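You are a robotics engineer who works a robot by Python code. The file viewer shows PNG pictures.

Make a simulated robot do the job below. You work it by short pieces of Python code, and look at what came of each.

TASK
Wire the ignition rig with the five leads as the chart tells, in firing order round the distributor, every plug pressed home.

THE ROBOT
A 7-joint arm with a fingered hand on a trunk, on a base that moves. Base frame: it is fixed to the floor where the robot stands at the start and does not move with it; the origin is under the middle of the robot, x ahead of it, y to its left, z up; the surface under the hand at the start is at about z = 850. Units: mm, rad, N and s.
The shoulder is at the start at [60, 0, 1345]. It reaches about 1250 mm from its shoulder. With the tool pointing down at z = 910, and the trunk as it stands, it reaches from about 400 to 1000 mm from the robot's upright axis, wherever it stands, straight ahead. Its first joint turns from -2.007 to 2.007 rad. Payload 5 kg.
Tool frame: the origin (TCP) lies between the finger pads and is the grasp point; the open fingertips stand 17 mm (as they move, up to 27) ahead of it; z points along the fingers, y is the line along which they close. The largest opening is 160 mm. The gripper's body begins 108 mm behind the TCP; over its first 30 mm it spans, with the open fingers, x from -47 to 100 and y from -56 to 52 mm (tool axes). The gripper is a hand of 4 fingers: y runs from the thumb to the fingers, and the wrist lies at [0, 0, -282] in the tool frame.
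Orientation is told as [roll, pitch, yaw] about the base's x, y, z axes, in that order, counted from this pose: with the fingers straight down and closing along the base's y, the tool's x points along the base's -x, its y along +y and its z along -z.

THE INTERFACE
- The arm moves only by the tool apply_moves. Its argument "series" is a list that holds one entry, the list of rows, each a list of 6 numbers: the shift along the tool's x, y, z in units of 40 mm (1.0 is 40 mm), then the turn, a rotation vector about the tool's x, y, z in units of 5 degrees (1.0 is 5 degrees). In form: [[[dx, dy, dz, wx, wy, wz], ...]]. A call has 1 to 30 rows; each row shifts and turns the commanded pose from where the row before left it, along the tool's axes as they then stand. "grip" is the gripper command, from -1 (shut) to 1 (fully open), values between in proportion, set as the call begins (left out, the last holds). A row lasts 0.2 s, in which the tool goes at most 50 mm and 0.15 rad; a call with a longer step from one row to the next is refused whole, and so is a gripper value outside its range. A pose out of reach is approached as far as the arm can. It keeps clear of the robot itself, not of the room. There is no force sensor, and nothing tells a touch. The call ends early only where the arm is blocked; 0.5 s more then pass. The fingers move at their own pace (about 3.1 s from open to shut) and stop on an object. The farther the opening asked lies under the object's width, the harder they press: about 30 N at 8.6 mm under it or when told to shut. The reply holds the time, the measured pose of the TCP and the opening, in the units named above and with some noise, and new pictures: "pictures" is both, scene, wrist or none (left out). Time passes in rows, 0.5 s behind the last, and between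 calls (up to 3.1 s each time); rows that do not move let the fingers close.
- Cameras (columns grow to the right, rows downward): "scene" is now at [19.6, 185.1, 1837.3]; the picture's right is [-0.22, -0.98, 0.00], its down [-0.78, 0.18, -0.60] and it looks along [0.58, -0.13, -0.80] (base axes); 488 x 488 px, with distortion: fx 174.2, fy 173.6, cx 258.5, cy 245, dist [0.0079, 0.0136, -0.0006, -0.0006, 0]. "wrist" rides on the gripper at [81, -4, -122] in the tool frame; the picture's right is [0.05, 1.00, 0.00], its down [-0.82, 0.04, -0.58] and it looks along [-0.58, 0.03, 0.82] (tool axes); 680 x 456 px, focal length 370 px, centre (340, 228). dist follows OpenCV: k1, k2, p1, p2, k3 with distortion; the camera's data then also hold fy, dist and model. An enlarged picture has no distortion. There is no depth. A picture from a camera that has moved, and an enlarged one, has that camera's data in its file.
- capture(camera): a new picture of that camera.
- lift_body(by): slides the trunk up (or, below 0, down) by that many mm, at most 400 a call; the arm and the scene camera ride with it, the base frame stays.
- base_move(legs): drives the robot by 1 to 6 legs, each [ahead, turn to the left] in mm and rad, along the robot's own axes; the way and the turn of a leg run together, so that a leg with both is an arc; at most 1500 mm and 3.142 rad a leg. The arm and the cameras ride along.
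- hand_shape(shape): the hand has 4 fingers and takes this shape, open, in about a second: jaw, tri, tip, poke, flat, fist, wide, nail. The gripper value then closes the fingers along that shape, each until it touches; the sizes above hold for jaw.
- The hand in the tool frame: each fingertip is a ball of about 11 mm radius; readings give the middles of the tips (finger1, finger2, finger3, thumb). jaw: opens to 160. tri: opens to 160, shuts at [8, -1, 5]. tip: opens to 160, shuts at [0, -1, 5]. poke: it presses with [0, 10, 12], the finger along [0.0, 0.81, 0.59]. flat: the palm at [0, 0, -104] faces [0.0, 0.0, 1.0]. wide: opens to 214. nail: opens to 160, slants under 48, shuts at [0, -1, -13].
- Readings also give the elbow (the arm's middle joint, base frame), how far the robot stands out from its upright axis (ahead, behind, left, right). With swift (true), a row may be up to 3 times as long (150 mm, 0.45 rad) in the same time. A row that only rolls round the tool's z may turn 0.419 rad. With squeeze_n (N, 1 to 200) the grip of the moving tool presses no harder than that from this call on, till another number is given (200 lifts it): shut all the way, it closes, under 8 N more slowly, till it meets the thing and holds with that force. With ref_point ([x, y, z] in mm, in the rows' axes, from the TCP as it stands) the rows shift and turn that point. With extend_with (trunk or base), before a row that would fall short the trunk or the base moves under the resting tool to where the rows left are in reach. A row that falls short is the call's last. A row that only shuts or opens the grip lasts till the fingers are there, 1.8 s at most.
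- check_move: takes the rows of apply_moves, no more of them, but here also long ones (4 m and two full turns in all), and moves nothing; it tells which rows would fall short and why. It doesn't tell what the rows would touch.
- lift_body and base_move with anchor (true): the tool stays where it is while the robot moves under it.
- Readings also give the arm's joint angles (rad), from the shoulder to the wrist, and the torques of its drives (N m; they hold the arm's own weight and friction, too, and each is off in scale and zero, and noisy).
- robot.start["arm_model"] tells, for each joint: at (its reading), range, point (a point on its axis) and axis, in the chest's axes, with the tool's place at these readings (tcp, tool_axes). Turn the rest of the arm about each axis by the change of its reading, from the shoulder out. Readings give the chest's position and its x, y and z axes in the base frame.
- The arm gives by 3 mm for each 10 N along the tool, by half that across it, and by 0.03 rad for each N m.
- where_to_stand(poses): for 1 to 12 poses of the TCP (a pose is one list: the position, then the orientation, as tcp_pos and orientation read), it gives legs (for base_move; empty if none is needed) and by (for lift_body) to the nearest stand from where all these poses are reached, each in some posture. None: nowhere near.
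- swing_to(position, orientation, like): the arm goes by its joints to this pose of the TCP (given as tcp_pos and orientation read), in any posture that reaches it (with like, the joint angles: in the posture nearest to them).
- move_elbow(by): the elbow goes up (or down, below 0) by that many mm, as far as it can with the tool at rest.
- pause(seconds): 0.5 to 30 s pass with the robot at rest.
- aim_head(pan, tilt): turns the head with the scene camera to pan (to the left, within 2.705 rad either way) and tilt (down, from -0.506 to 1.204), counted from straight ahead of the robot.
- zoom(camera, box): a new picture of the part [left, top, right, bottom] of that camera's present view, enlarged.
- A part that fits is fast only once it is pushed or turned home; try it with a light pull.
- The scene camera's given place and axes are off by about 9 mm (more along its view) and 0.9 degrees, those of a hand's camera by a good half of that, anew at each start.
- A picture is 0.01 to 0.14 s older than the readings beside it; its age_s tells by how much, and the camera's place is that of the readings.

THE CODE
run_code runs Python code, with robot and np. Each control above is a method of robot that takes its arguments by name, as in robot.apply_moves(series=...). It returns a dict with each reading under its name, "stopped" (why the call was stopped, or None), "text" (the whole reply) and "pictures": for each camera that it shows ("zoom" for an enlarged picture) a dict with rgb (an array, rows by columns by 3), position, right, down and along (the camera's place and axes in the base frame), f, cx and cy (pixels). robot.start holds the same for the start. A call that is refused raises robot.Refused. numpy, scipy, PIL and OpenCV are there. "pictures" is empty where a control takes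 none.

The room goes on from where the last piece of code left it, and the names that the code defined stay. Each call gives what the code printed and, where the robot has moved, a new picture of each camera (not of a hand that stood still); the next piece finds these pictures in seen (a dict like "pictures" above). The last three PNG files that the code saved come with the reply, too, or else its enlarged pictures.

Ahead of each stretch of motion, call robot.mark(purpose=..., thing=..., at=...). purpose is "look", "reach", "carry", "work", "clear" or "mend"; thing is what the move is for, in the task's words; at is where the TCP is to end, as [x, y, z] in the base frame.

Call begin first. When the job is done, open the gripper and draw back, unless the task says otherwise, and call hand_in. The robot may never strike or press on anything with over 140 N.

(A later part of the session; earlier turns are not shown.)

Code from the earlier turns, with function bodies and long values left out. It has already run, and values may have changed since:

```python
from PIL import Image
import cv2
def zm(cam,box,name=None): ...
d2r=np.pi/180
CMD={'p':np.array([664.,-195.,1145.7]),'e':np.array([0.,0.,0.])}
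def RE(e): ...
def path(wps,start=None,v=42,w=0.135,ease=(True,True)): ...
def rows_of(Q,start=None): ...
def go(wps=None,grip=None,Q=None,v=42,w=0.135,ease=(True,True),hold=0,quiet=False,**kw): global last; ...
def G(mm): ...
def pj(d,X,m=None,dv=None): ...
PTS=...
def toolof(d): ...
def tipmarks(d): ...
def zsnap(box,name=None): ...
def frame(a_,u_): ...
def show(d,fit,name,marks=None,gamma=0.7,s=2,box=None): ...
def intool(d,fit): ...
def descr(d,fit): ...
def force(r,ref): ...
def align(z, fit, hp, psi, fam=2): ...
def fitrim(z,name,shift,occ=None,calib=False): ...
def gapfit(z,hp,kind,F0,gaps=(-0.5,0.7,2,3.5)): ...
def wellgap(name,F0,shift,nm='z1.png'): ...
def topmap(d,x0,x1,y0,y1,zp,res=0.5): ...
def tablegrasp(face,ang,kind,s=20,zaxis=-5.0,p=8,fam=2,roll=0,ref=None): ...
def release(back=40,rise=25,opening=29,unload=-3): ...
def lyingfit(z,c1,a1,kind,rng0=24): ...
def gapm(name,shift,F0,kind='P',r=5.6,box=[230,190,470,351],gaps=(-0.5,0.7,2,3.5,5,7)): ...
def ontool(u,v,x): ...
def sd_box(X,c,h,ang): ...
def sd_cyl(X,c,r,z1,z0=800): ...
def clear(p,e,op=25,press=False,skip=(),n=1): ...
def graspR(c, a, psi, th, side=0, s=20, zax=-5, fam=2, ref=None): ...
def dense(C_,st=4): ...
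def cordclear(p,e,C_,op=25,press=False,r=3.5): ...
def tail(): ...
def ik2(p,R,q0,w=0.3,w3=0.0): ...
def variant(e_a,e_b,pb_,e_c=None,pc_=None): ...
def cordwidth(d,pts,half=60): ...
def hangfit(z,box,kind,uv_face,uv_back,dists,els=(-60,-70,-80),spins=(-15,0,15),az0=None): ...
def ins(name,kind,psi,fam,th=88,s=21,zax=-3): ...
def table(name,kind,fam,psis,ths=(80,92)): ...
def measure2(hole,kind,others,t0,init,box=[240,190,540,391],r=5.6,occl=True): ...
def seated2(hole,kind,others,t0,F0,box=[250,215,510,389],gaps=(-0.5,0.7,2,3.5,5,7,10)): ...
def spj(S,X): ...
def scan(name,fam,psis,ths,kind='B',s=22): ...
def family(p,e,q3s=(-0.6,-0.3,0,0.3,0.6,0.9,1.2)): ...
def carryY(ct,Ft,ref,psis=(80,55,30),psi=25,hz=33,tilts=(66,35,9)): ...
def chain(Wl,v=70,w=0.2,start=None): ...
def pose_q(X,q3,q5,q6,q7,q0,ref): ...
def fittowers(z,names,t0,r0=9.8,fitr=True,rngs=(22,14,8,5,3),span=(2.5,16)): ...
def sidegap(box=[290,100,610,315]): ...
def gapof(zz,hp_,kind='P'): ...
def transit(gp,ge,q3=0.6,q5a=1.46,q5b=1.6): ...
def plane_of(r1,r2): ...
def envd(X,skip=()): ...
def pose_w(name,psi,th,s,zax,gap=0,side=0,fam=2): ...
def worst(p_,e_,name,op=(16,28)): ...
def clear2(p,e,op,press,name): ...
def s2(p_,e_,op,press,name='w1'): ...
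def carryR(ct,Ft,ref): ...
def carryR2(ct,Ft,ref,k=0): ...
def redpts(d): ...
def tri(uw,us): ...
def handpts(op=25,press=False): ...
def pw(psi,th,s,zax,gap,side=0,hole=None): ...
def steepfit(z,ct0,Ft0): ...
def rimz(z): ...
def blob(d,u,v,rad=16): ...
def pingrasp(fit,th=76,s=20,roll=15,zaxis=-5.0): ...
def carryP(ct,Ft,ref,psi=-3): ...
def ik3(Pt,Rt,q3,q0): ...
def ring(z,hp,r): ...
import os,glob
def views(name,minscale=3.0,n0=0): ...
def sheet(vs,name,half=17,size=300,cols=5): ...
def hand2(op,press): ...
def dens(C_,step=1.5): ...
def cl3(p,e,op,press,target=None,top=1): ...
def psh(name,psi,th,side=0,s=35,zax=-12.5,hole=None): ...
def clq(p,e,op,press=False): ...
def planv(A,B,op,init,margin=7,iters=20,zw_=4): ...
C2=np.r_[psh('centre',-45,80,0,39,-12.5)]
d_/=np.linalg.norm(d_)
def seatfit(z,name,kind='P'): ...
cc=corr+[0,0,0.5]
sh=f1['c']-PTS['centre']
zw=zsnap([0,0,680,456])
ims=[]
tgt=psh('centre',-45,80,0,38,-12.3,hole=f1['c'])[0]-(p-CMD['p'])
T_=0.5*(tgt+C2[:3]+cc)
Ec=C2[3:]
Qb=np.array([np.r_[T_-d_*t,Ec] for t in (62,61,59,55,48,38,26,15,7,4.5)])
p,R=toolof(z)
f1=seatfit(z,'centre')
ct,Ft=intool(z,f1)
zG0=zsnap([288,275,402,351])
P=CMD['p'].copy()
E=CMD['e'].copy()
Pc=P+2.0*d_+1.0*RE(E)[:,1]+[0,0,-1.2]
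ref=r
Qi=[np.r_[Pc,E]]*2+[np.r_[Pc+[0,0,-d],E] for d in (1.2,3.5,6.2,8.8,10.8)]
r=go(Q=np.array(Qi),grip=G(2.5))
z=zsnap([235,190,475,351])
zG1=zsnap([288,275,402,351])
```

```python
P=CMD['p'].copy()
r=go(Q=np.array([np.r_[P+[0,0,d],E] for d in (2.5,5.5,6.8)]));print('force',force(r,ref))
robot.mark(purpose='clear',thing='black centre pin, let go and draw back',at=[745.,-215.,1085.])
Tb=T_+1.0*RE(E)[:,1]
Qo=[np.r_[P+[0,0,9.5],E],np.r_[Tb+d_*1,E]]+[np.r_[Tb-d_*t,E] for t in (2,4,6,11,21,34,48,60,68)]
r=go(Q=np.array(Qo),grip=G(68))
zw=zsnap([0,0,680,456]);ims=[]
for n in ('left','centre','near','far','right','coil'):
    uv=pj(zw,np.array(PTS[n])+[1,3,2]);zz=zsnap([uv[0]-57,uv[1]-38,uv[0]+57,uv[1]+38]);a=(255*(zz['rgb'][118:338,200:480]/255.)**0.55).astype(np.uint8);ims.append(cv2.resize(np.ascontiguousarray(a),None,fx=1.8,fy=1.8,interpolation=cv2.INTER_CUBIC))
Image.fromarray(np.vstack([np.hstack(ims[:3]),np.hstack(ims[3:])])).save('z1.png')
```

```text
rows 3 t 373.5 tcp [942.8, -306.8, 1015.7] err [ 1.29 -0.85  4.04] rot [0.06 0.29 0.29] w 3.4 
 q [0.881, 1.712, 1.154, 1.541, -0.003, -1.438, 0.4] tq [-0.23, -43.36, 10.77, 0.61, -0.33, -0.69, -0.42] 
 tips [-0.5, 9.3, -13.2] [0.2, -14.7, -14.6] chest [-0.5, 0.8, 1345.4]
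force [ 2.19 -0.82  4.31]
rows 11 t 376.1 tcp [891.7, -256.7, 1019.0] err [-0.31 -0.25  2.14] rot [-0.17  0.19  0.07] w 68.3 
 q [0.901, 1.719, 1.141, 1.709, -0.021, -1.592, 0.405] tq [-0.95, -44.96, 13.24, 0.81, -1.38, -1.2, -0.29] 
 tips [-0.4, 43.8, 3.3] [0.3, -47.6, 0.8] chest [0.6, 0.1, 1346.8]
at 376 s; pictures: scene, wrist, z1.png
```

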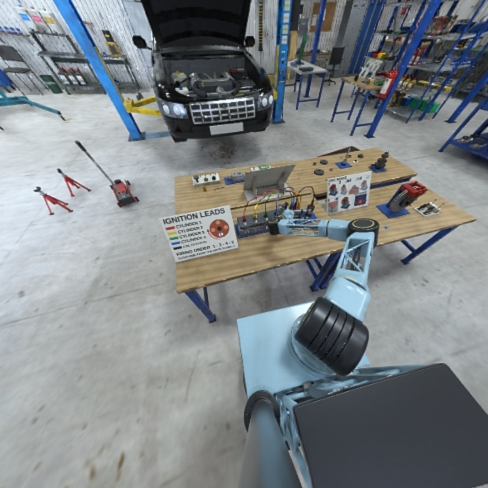

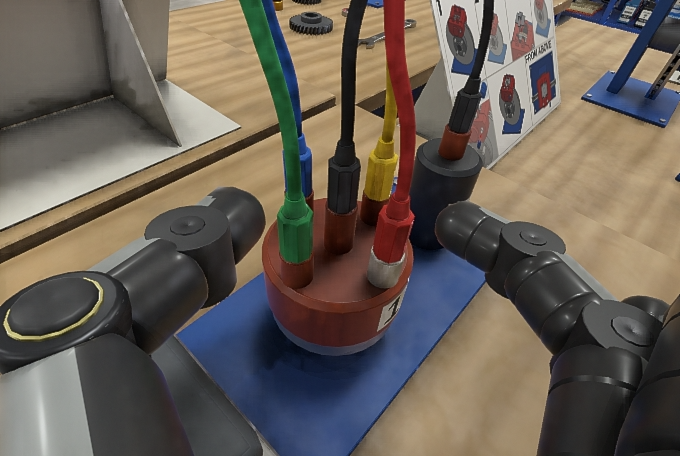

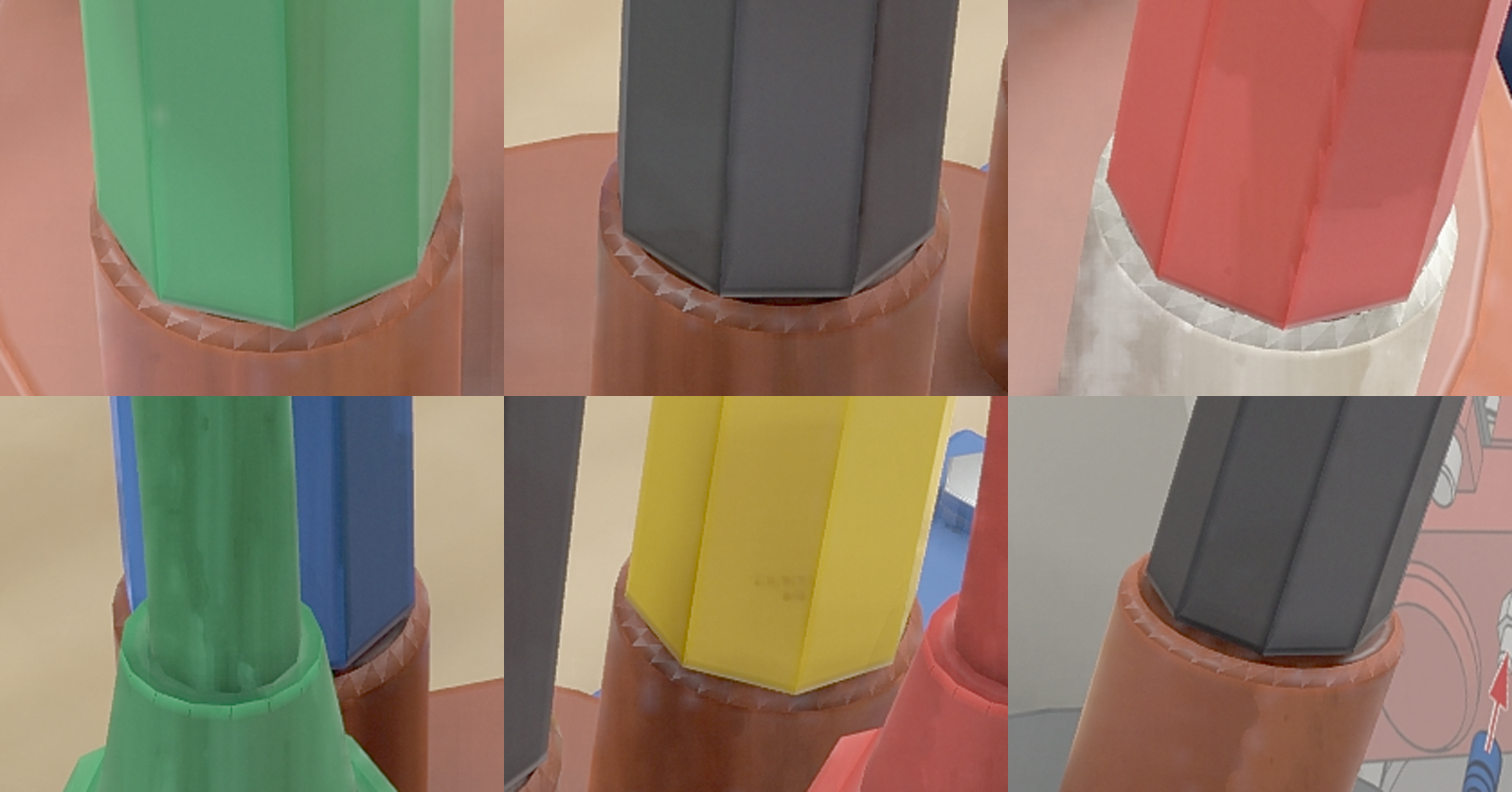

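```python
W=[(np.array([862,-256,1021.]),np.array([-219,78,0.])),(np.array([805,-215,1040.]),np.array([-202,72,0.])),(np.array([765,-110,1060.]),np.array([-183,66,0.]))]
Qf=path(W,v=26,w=0.1);print([round(float(clq(q[:3]-cc,q[3:],70)),1) for q in Qf]);t_=robot.check_move(series=[rows_of(Qf)])['text'];print(t_)
if 'every row' in t_:
    robot.mark(purpose='clear',thing='open the hand and draw back from the rig',at=[765.,-110.,1060.])
    r=go(Q=Qf,grip=1)
    zw=zsnap([0,0,680,456]);ims=[]
    for n in ('w1','w2','w3','w4'):
        uv=pj(zw,np.array(PTS[n])+[1,2,4]);print(n,np.round(uv));u=min(max(uv[0],57),623);zz=zsnap([u-57,uv[1]-38,u+57,uv[1]+38]);c=pj(zz,np.array(PTS[n])+[1,2,4]).astype(int)
        M=np.array([[2.2,0,330-2.2*c[0]],[0,2.2,200-2.2*c[1]]]);ims.append(cv2.warpAffine((255*(zz['rgb']/255.)**0.5).astype(np.uint8),M,(660,440),flags=cv2.INTER_CUBIC))
    Image.fromarray(np.vstack([np.hstack(ims[:2]),np.hstack(ims[2:])])).save('z1.png')
    zs=zm('scene',[160,150,350,340],None);Image.fromarray(cv2.resize(np.ascontiguousarray(zs['rgb']),None,fx=2,fy=2,interpolation=cv2.INTER_CUBIC)).save('s2.png')
```

```text
[15.6, 27.3, 48.6, 71.1, 76.0, 85.0, 98.8, 115.2, 120.3, 123.8, 126.0]
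every row is in reach
fingertips at the last pose, as now bent (base frame): [[758.0, -235.0, 1095.0], [766.0, -154.0, 1060.0], [733.0, -234.0, 1040.0], [769.0, -63.0, 1060.0]]
rows 11 t 378.8 tcp [765.3, -110.9, 1063.0] err [ 0.3 -0.9  3. ] rot [-0.37  0.18  0.12] w 159.8 
 q [1.171, 1.436, 1.086, 2.262, 0.028, -1.04, 0.295] tq [-0.2, -38.14, 12.55, 0.78, -1.26, -0.76, -0.39] 
 tips [0.4, 91.8, 6.0] [0.5, -93.8, 4.0] chest [-0.0, -0.4, 1341.5]
w1 [ 80. 143.]
w2 [183. 140.]
w3 [281. 138.]
w4 [373. 135.]
at 379 s; pictures: scene, wrist, z1.png, s2.png
```

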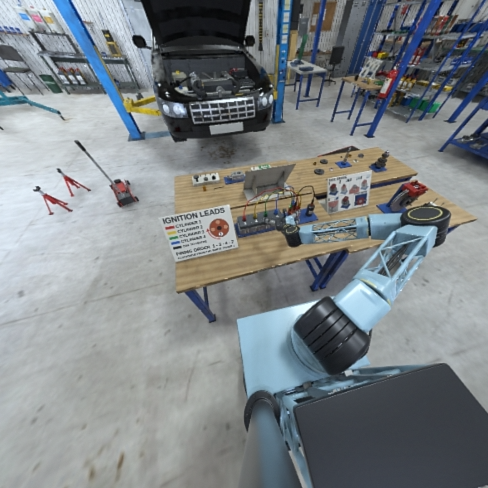

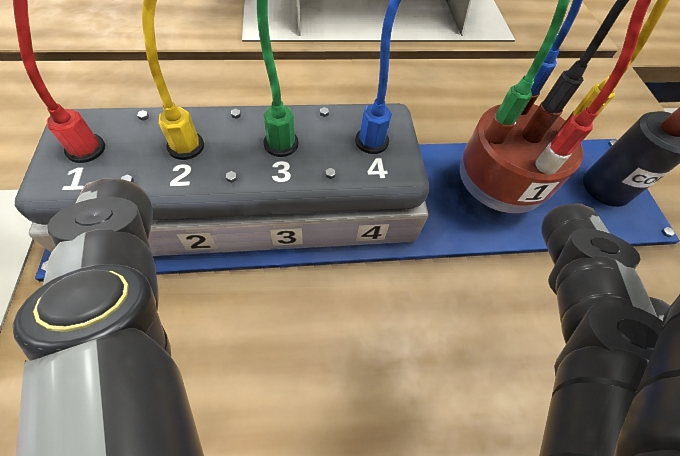

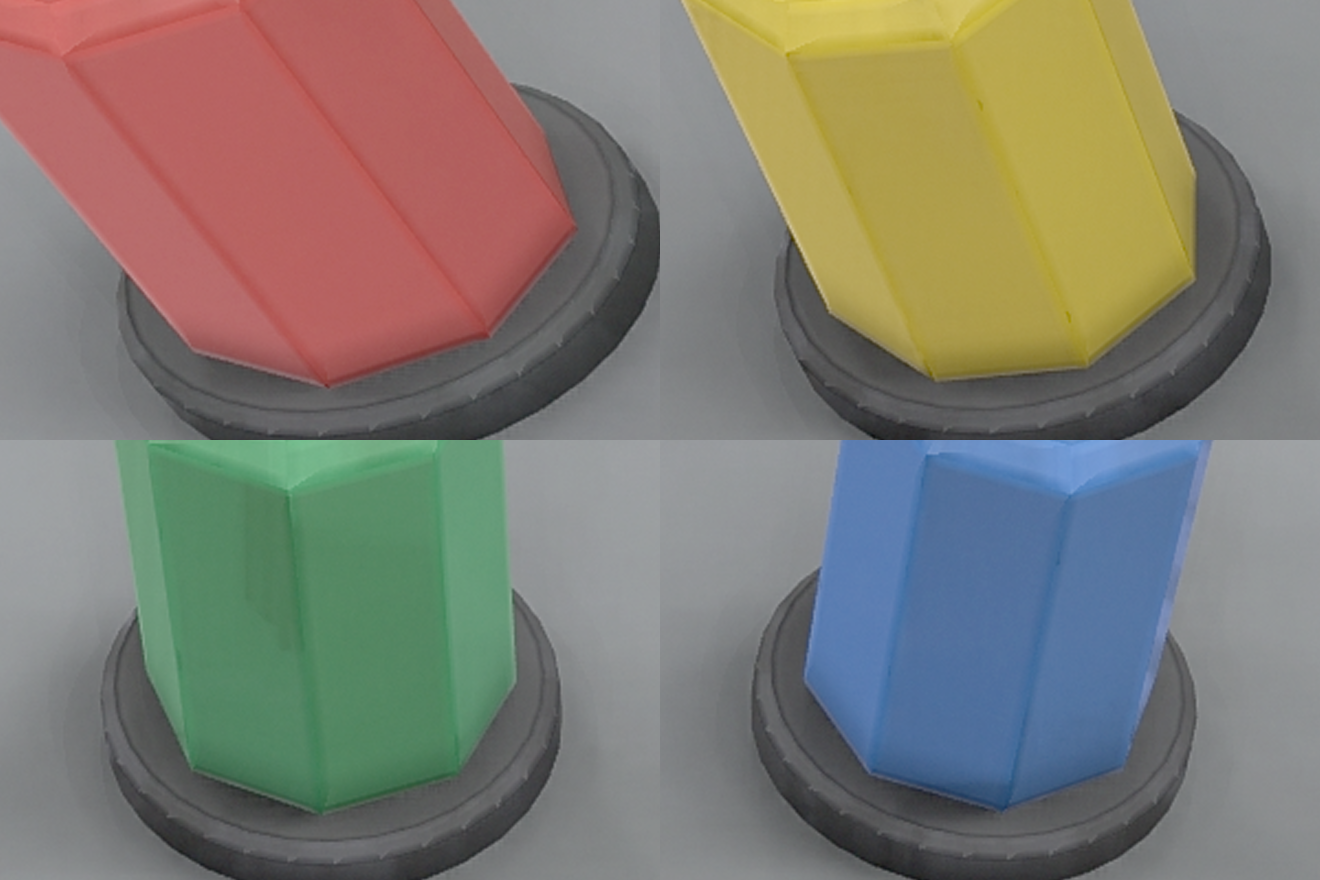

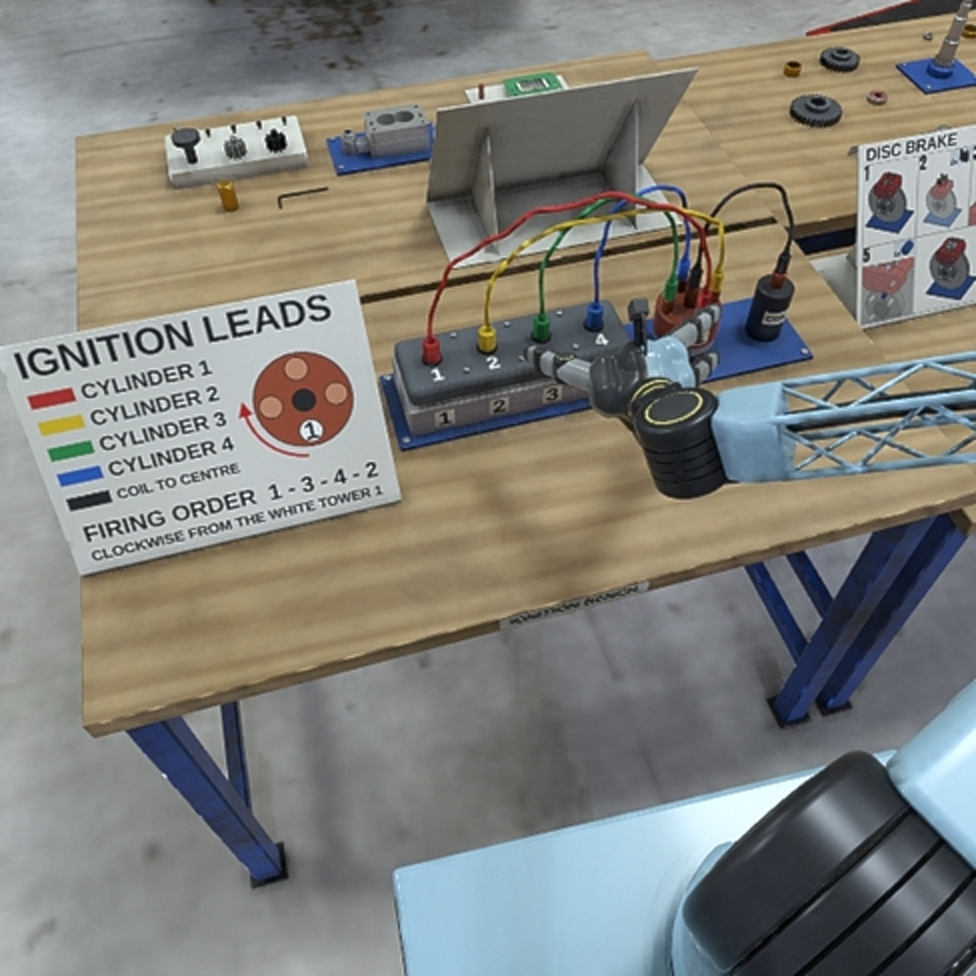

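```python
for n in ('w1','w2','w3','w4'):
    uv=pj(zw,np.array(PTS[n])+[1,2,12]);u=min(max(uv[0],60),620);zz=zsnap([u-60,uv[1]-40,u+60,uv[1]+40])
    f0=dict(c=np.array(PTS[n])+[1,2,1],F=frame(np.array([0,0,-1.]),np.array([1.,0,0])),kind='B');h=fitrim(zz,n,np.array([1.,2,1]),f0);best=None
    for sp in (0,11,22,34):
        f_=gapfit(zz,h['pos'],'B',frame(np.array([0,0,-1.]),np.array([np.cos(sp*d2r),np.sin(sp*d2r),0])));s_=float((f_['w']*(np.abs(f_['r'])<1.0)).sum())
        if best is None or s_>best[0]:best=(s_,f_)
    print(n,'face-rim',np.round(best[1]['c']-h['pos'],2),'rms %.2f %.2f'%(h['rms'],best[1]['rms']))
js=sorted(glob.glob('pics/*_zoom.json')+glob.glob('pics/*_wrist.json'),key=lambda s:int(os.path.basename(s).split('_')[0]))
vs=views('coil',5.0,430);print([(k,round(float(s),1)) for k,f,uv,s,d in vs]);sheet(vs[-18:],'z1.png',cols=6,size=250)
```

```text
w1 face-rim [-0.06  0.02 -0.58] rms 0.11 0.45
w2 face-rim [-0.73 -0.42  0.24] rms 0.12 0.30
w3 face-rim [ 0.02 -0.14 -0.46] rms 0.11 0.58
w4 face-rim [-0.06 -0.1  -0.54] rms 0.09 0.46
[(481, 5.3), (484, 6.5), (487, 6.7), (491, 7.0), (493, 14.8), (496, 7.0), (497, 14.7), (525, 5.8), (550, 6.4), (572, 7.3), (617, 11.1), (765, 21.7), (970, 9.1), (1002, 7.6), (1022, 7.5)]
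at 379 s; pictures: z1.png
```

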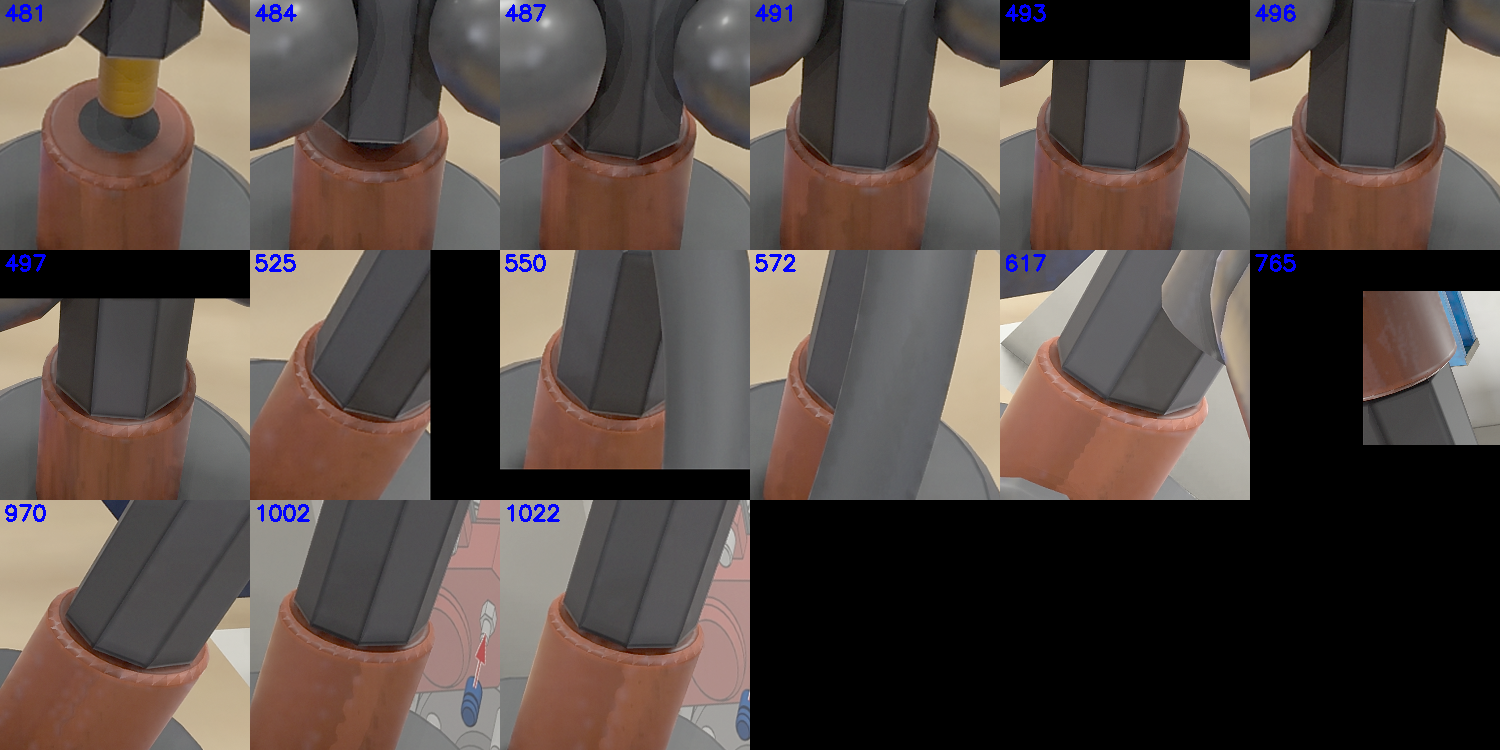

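Request:
hand_in()

```text
Handed in.
```

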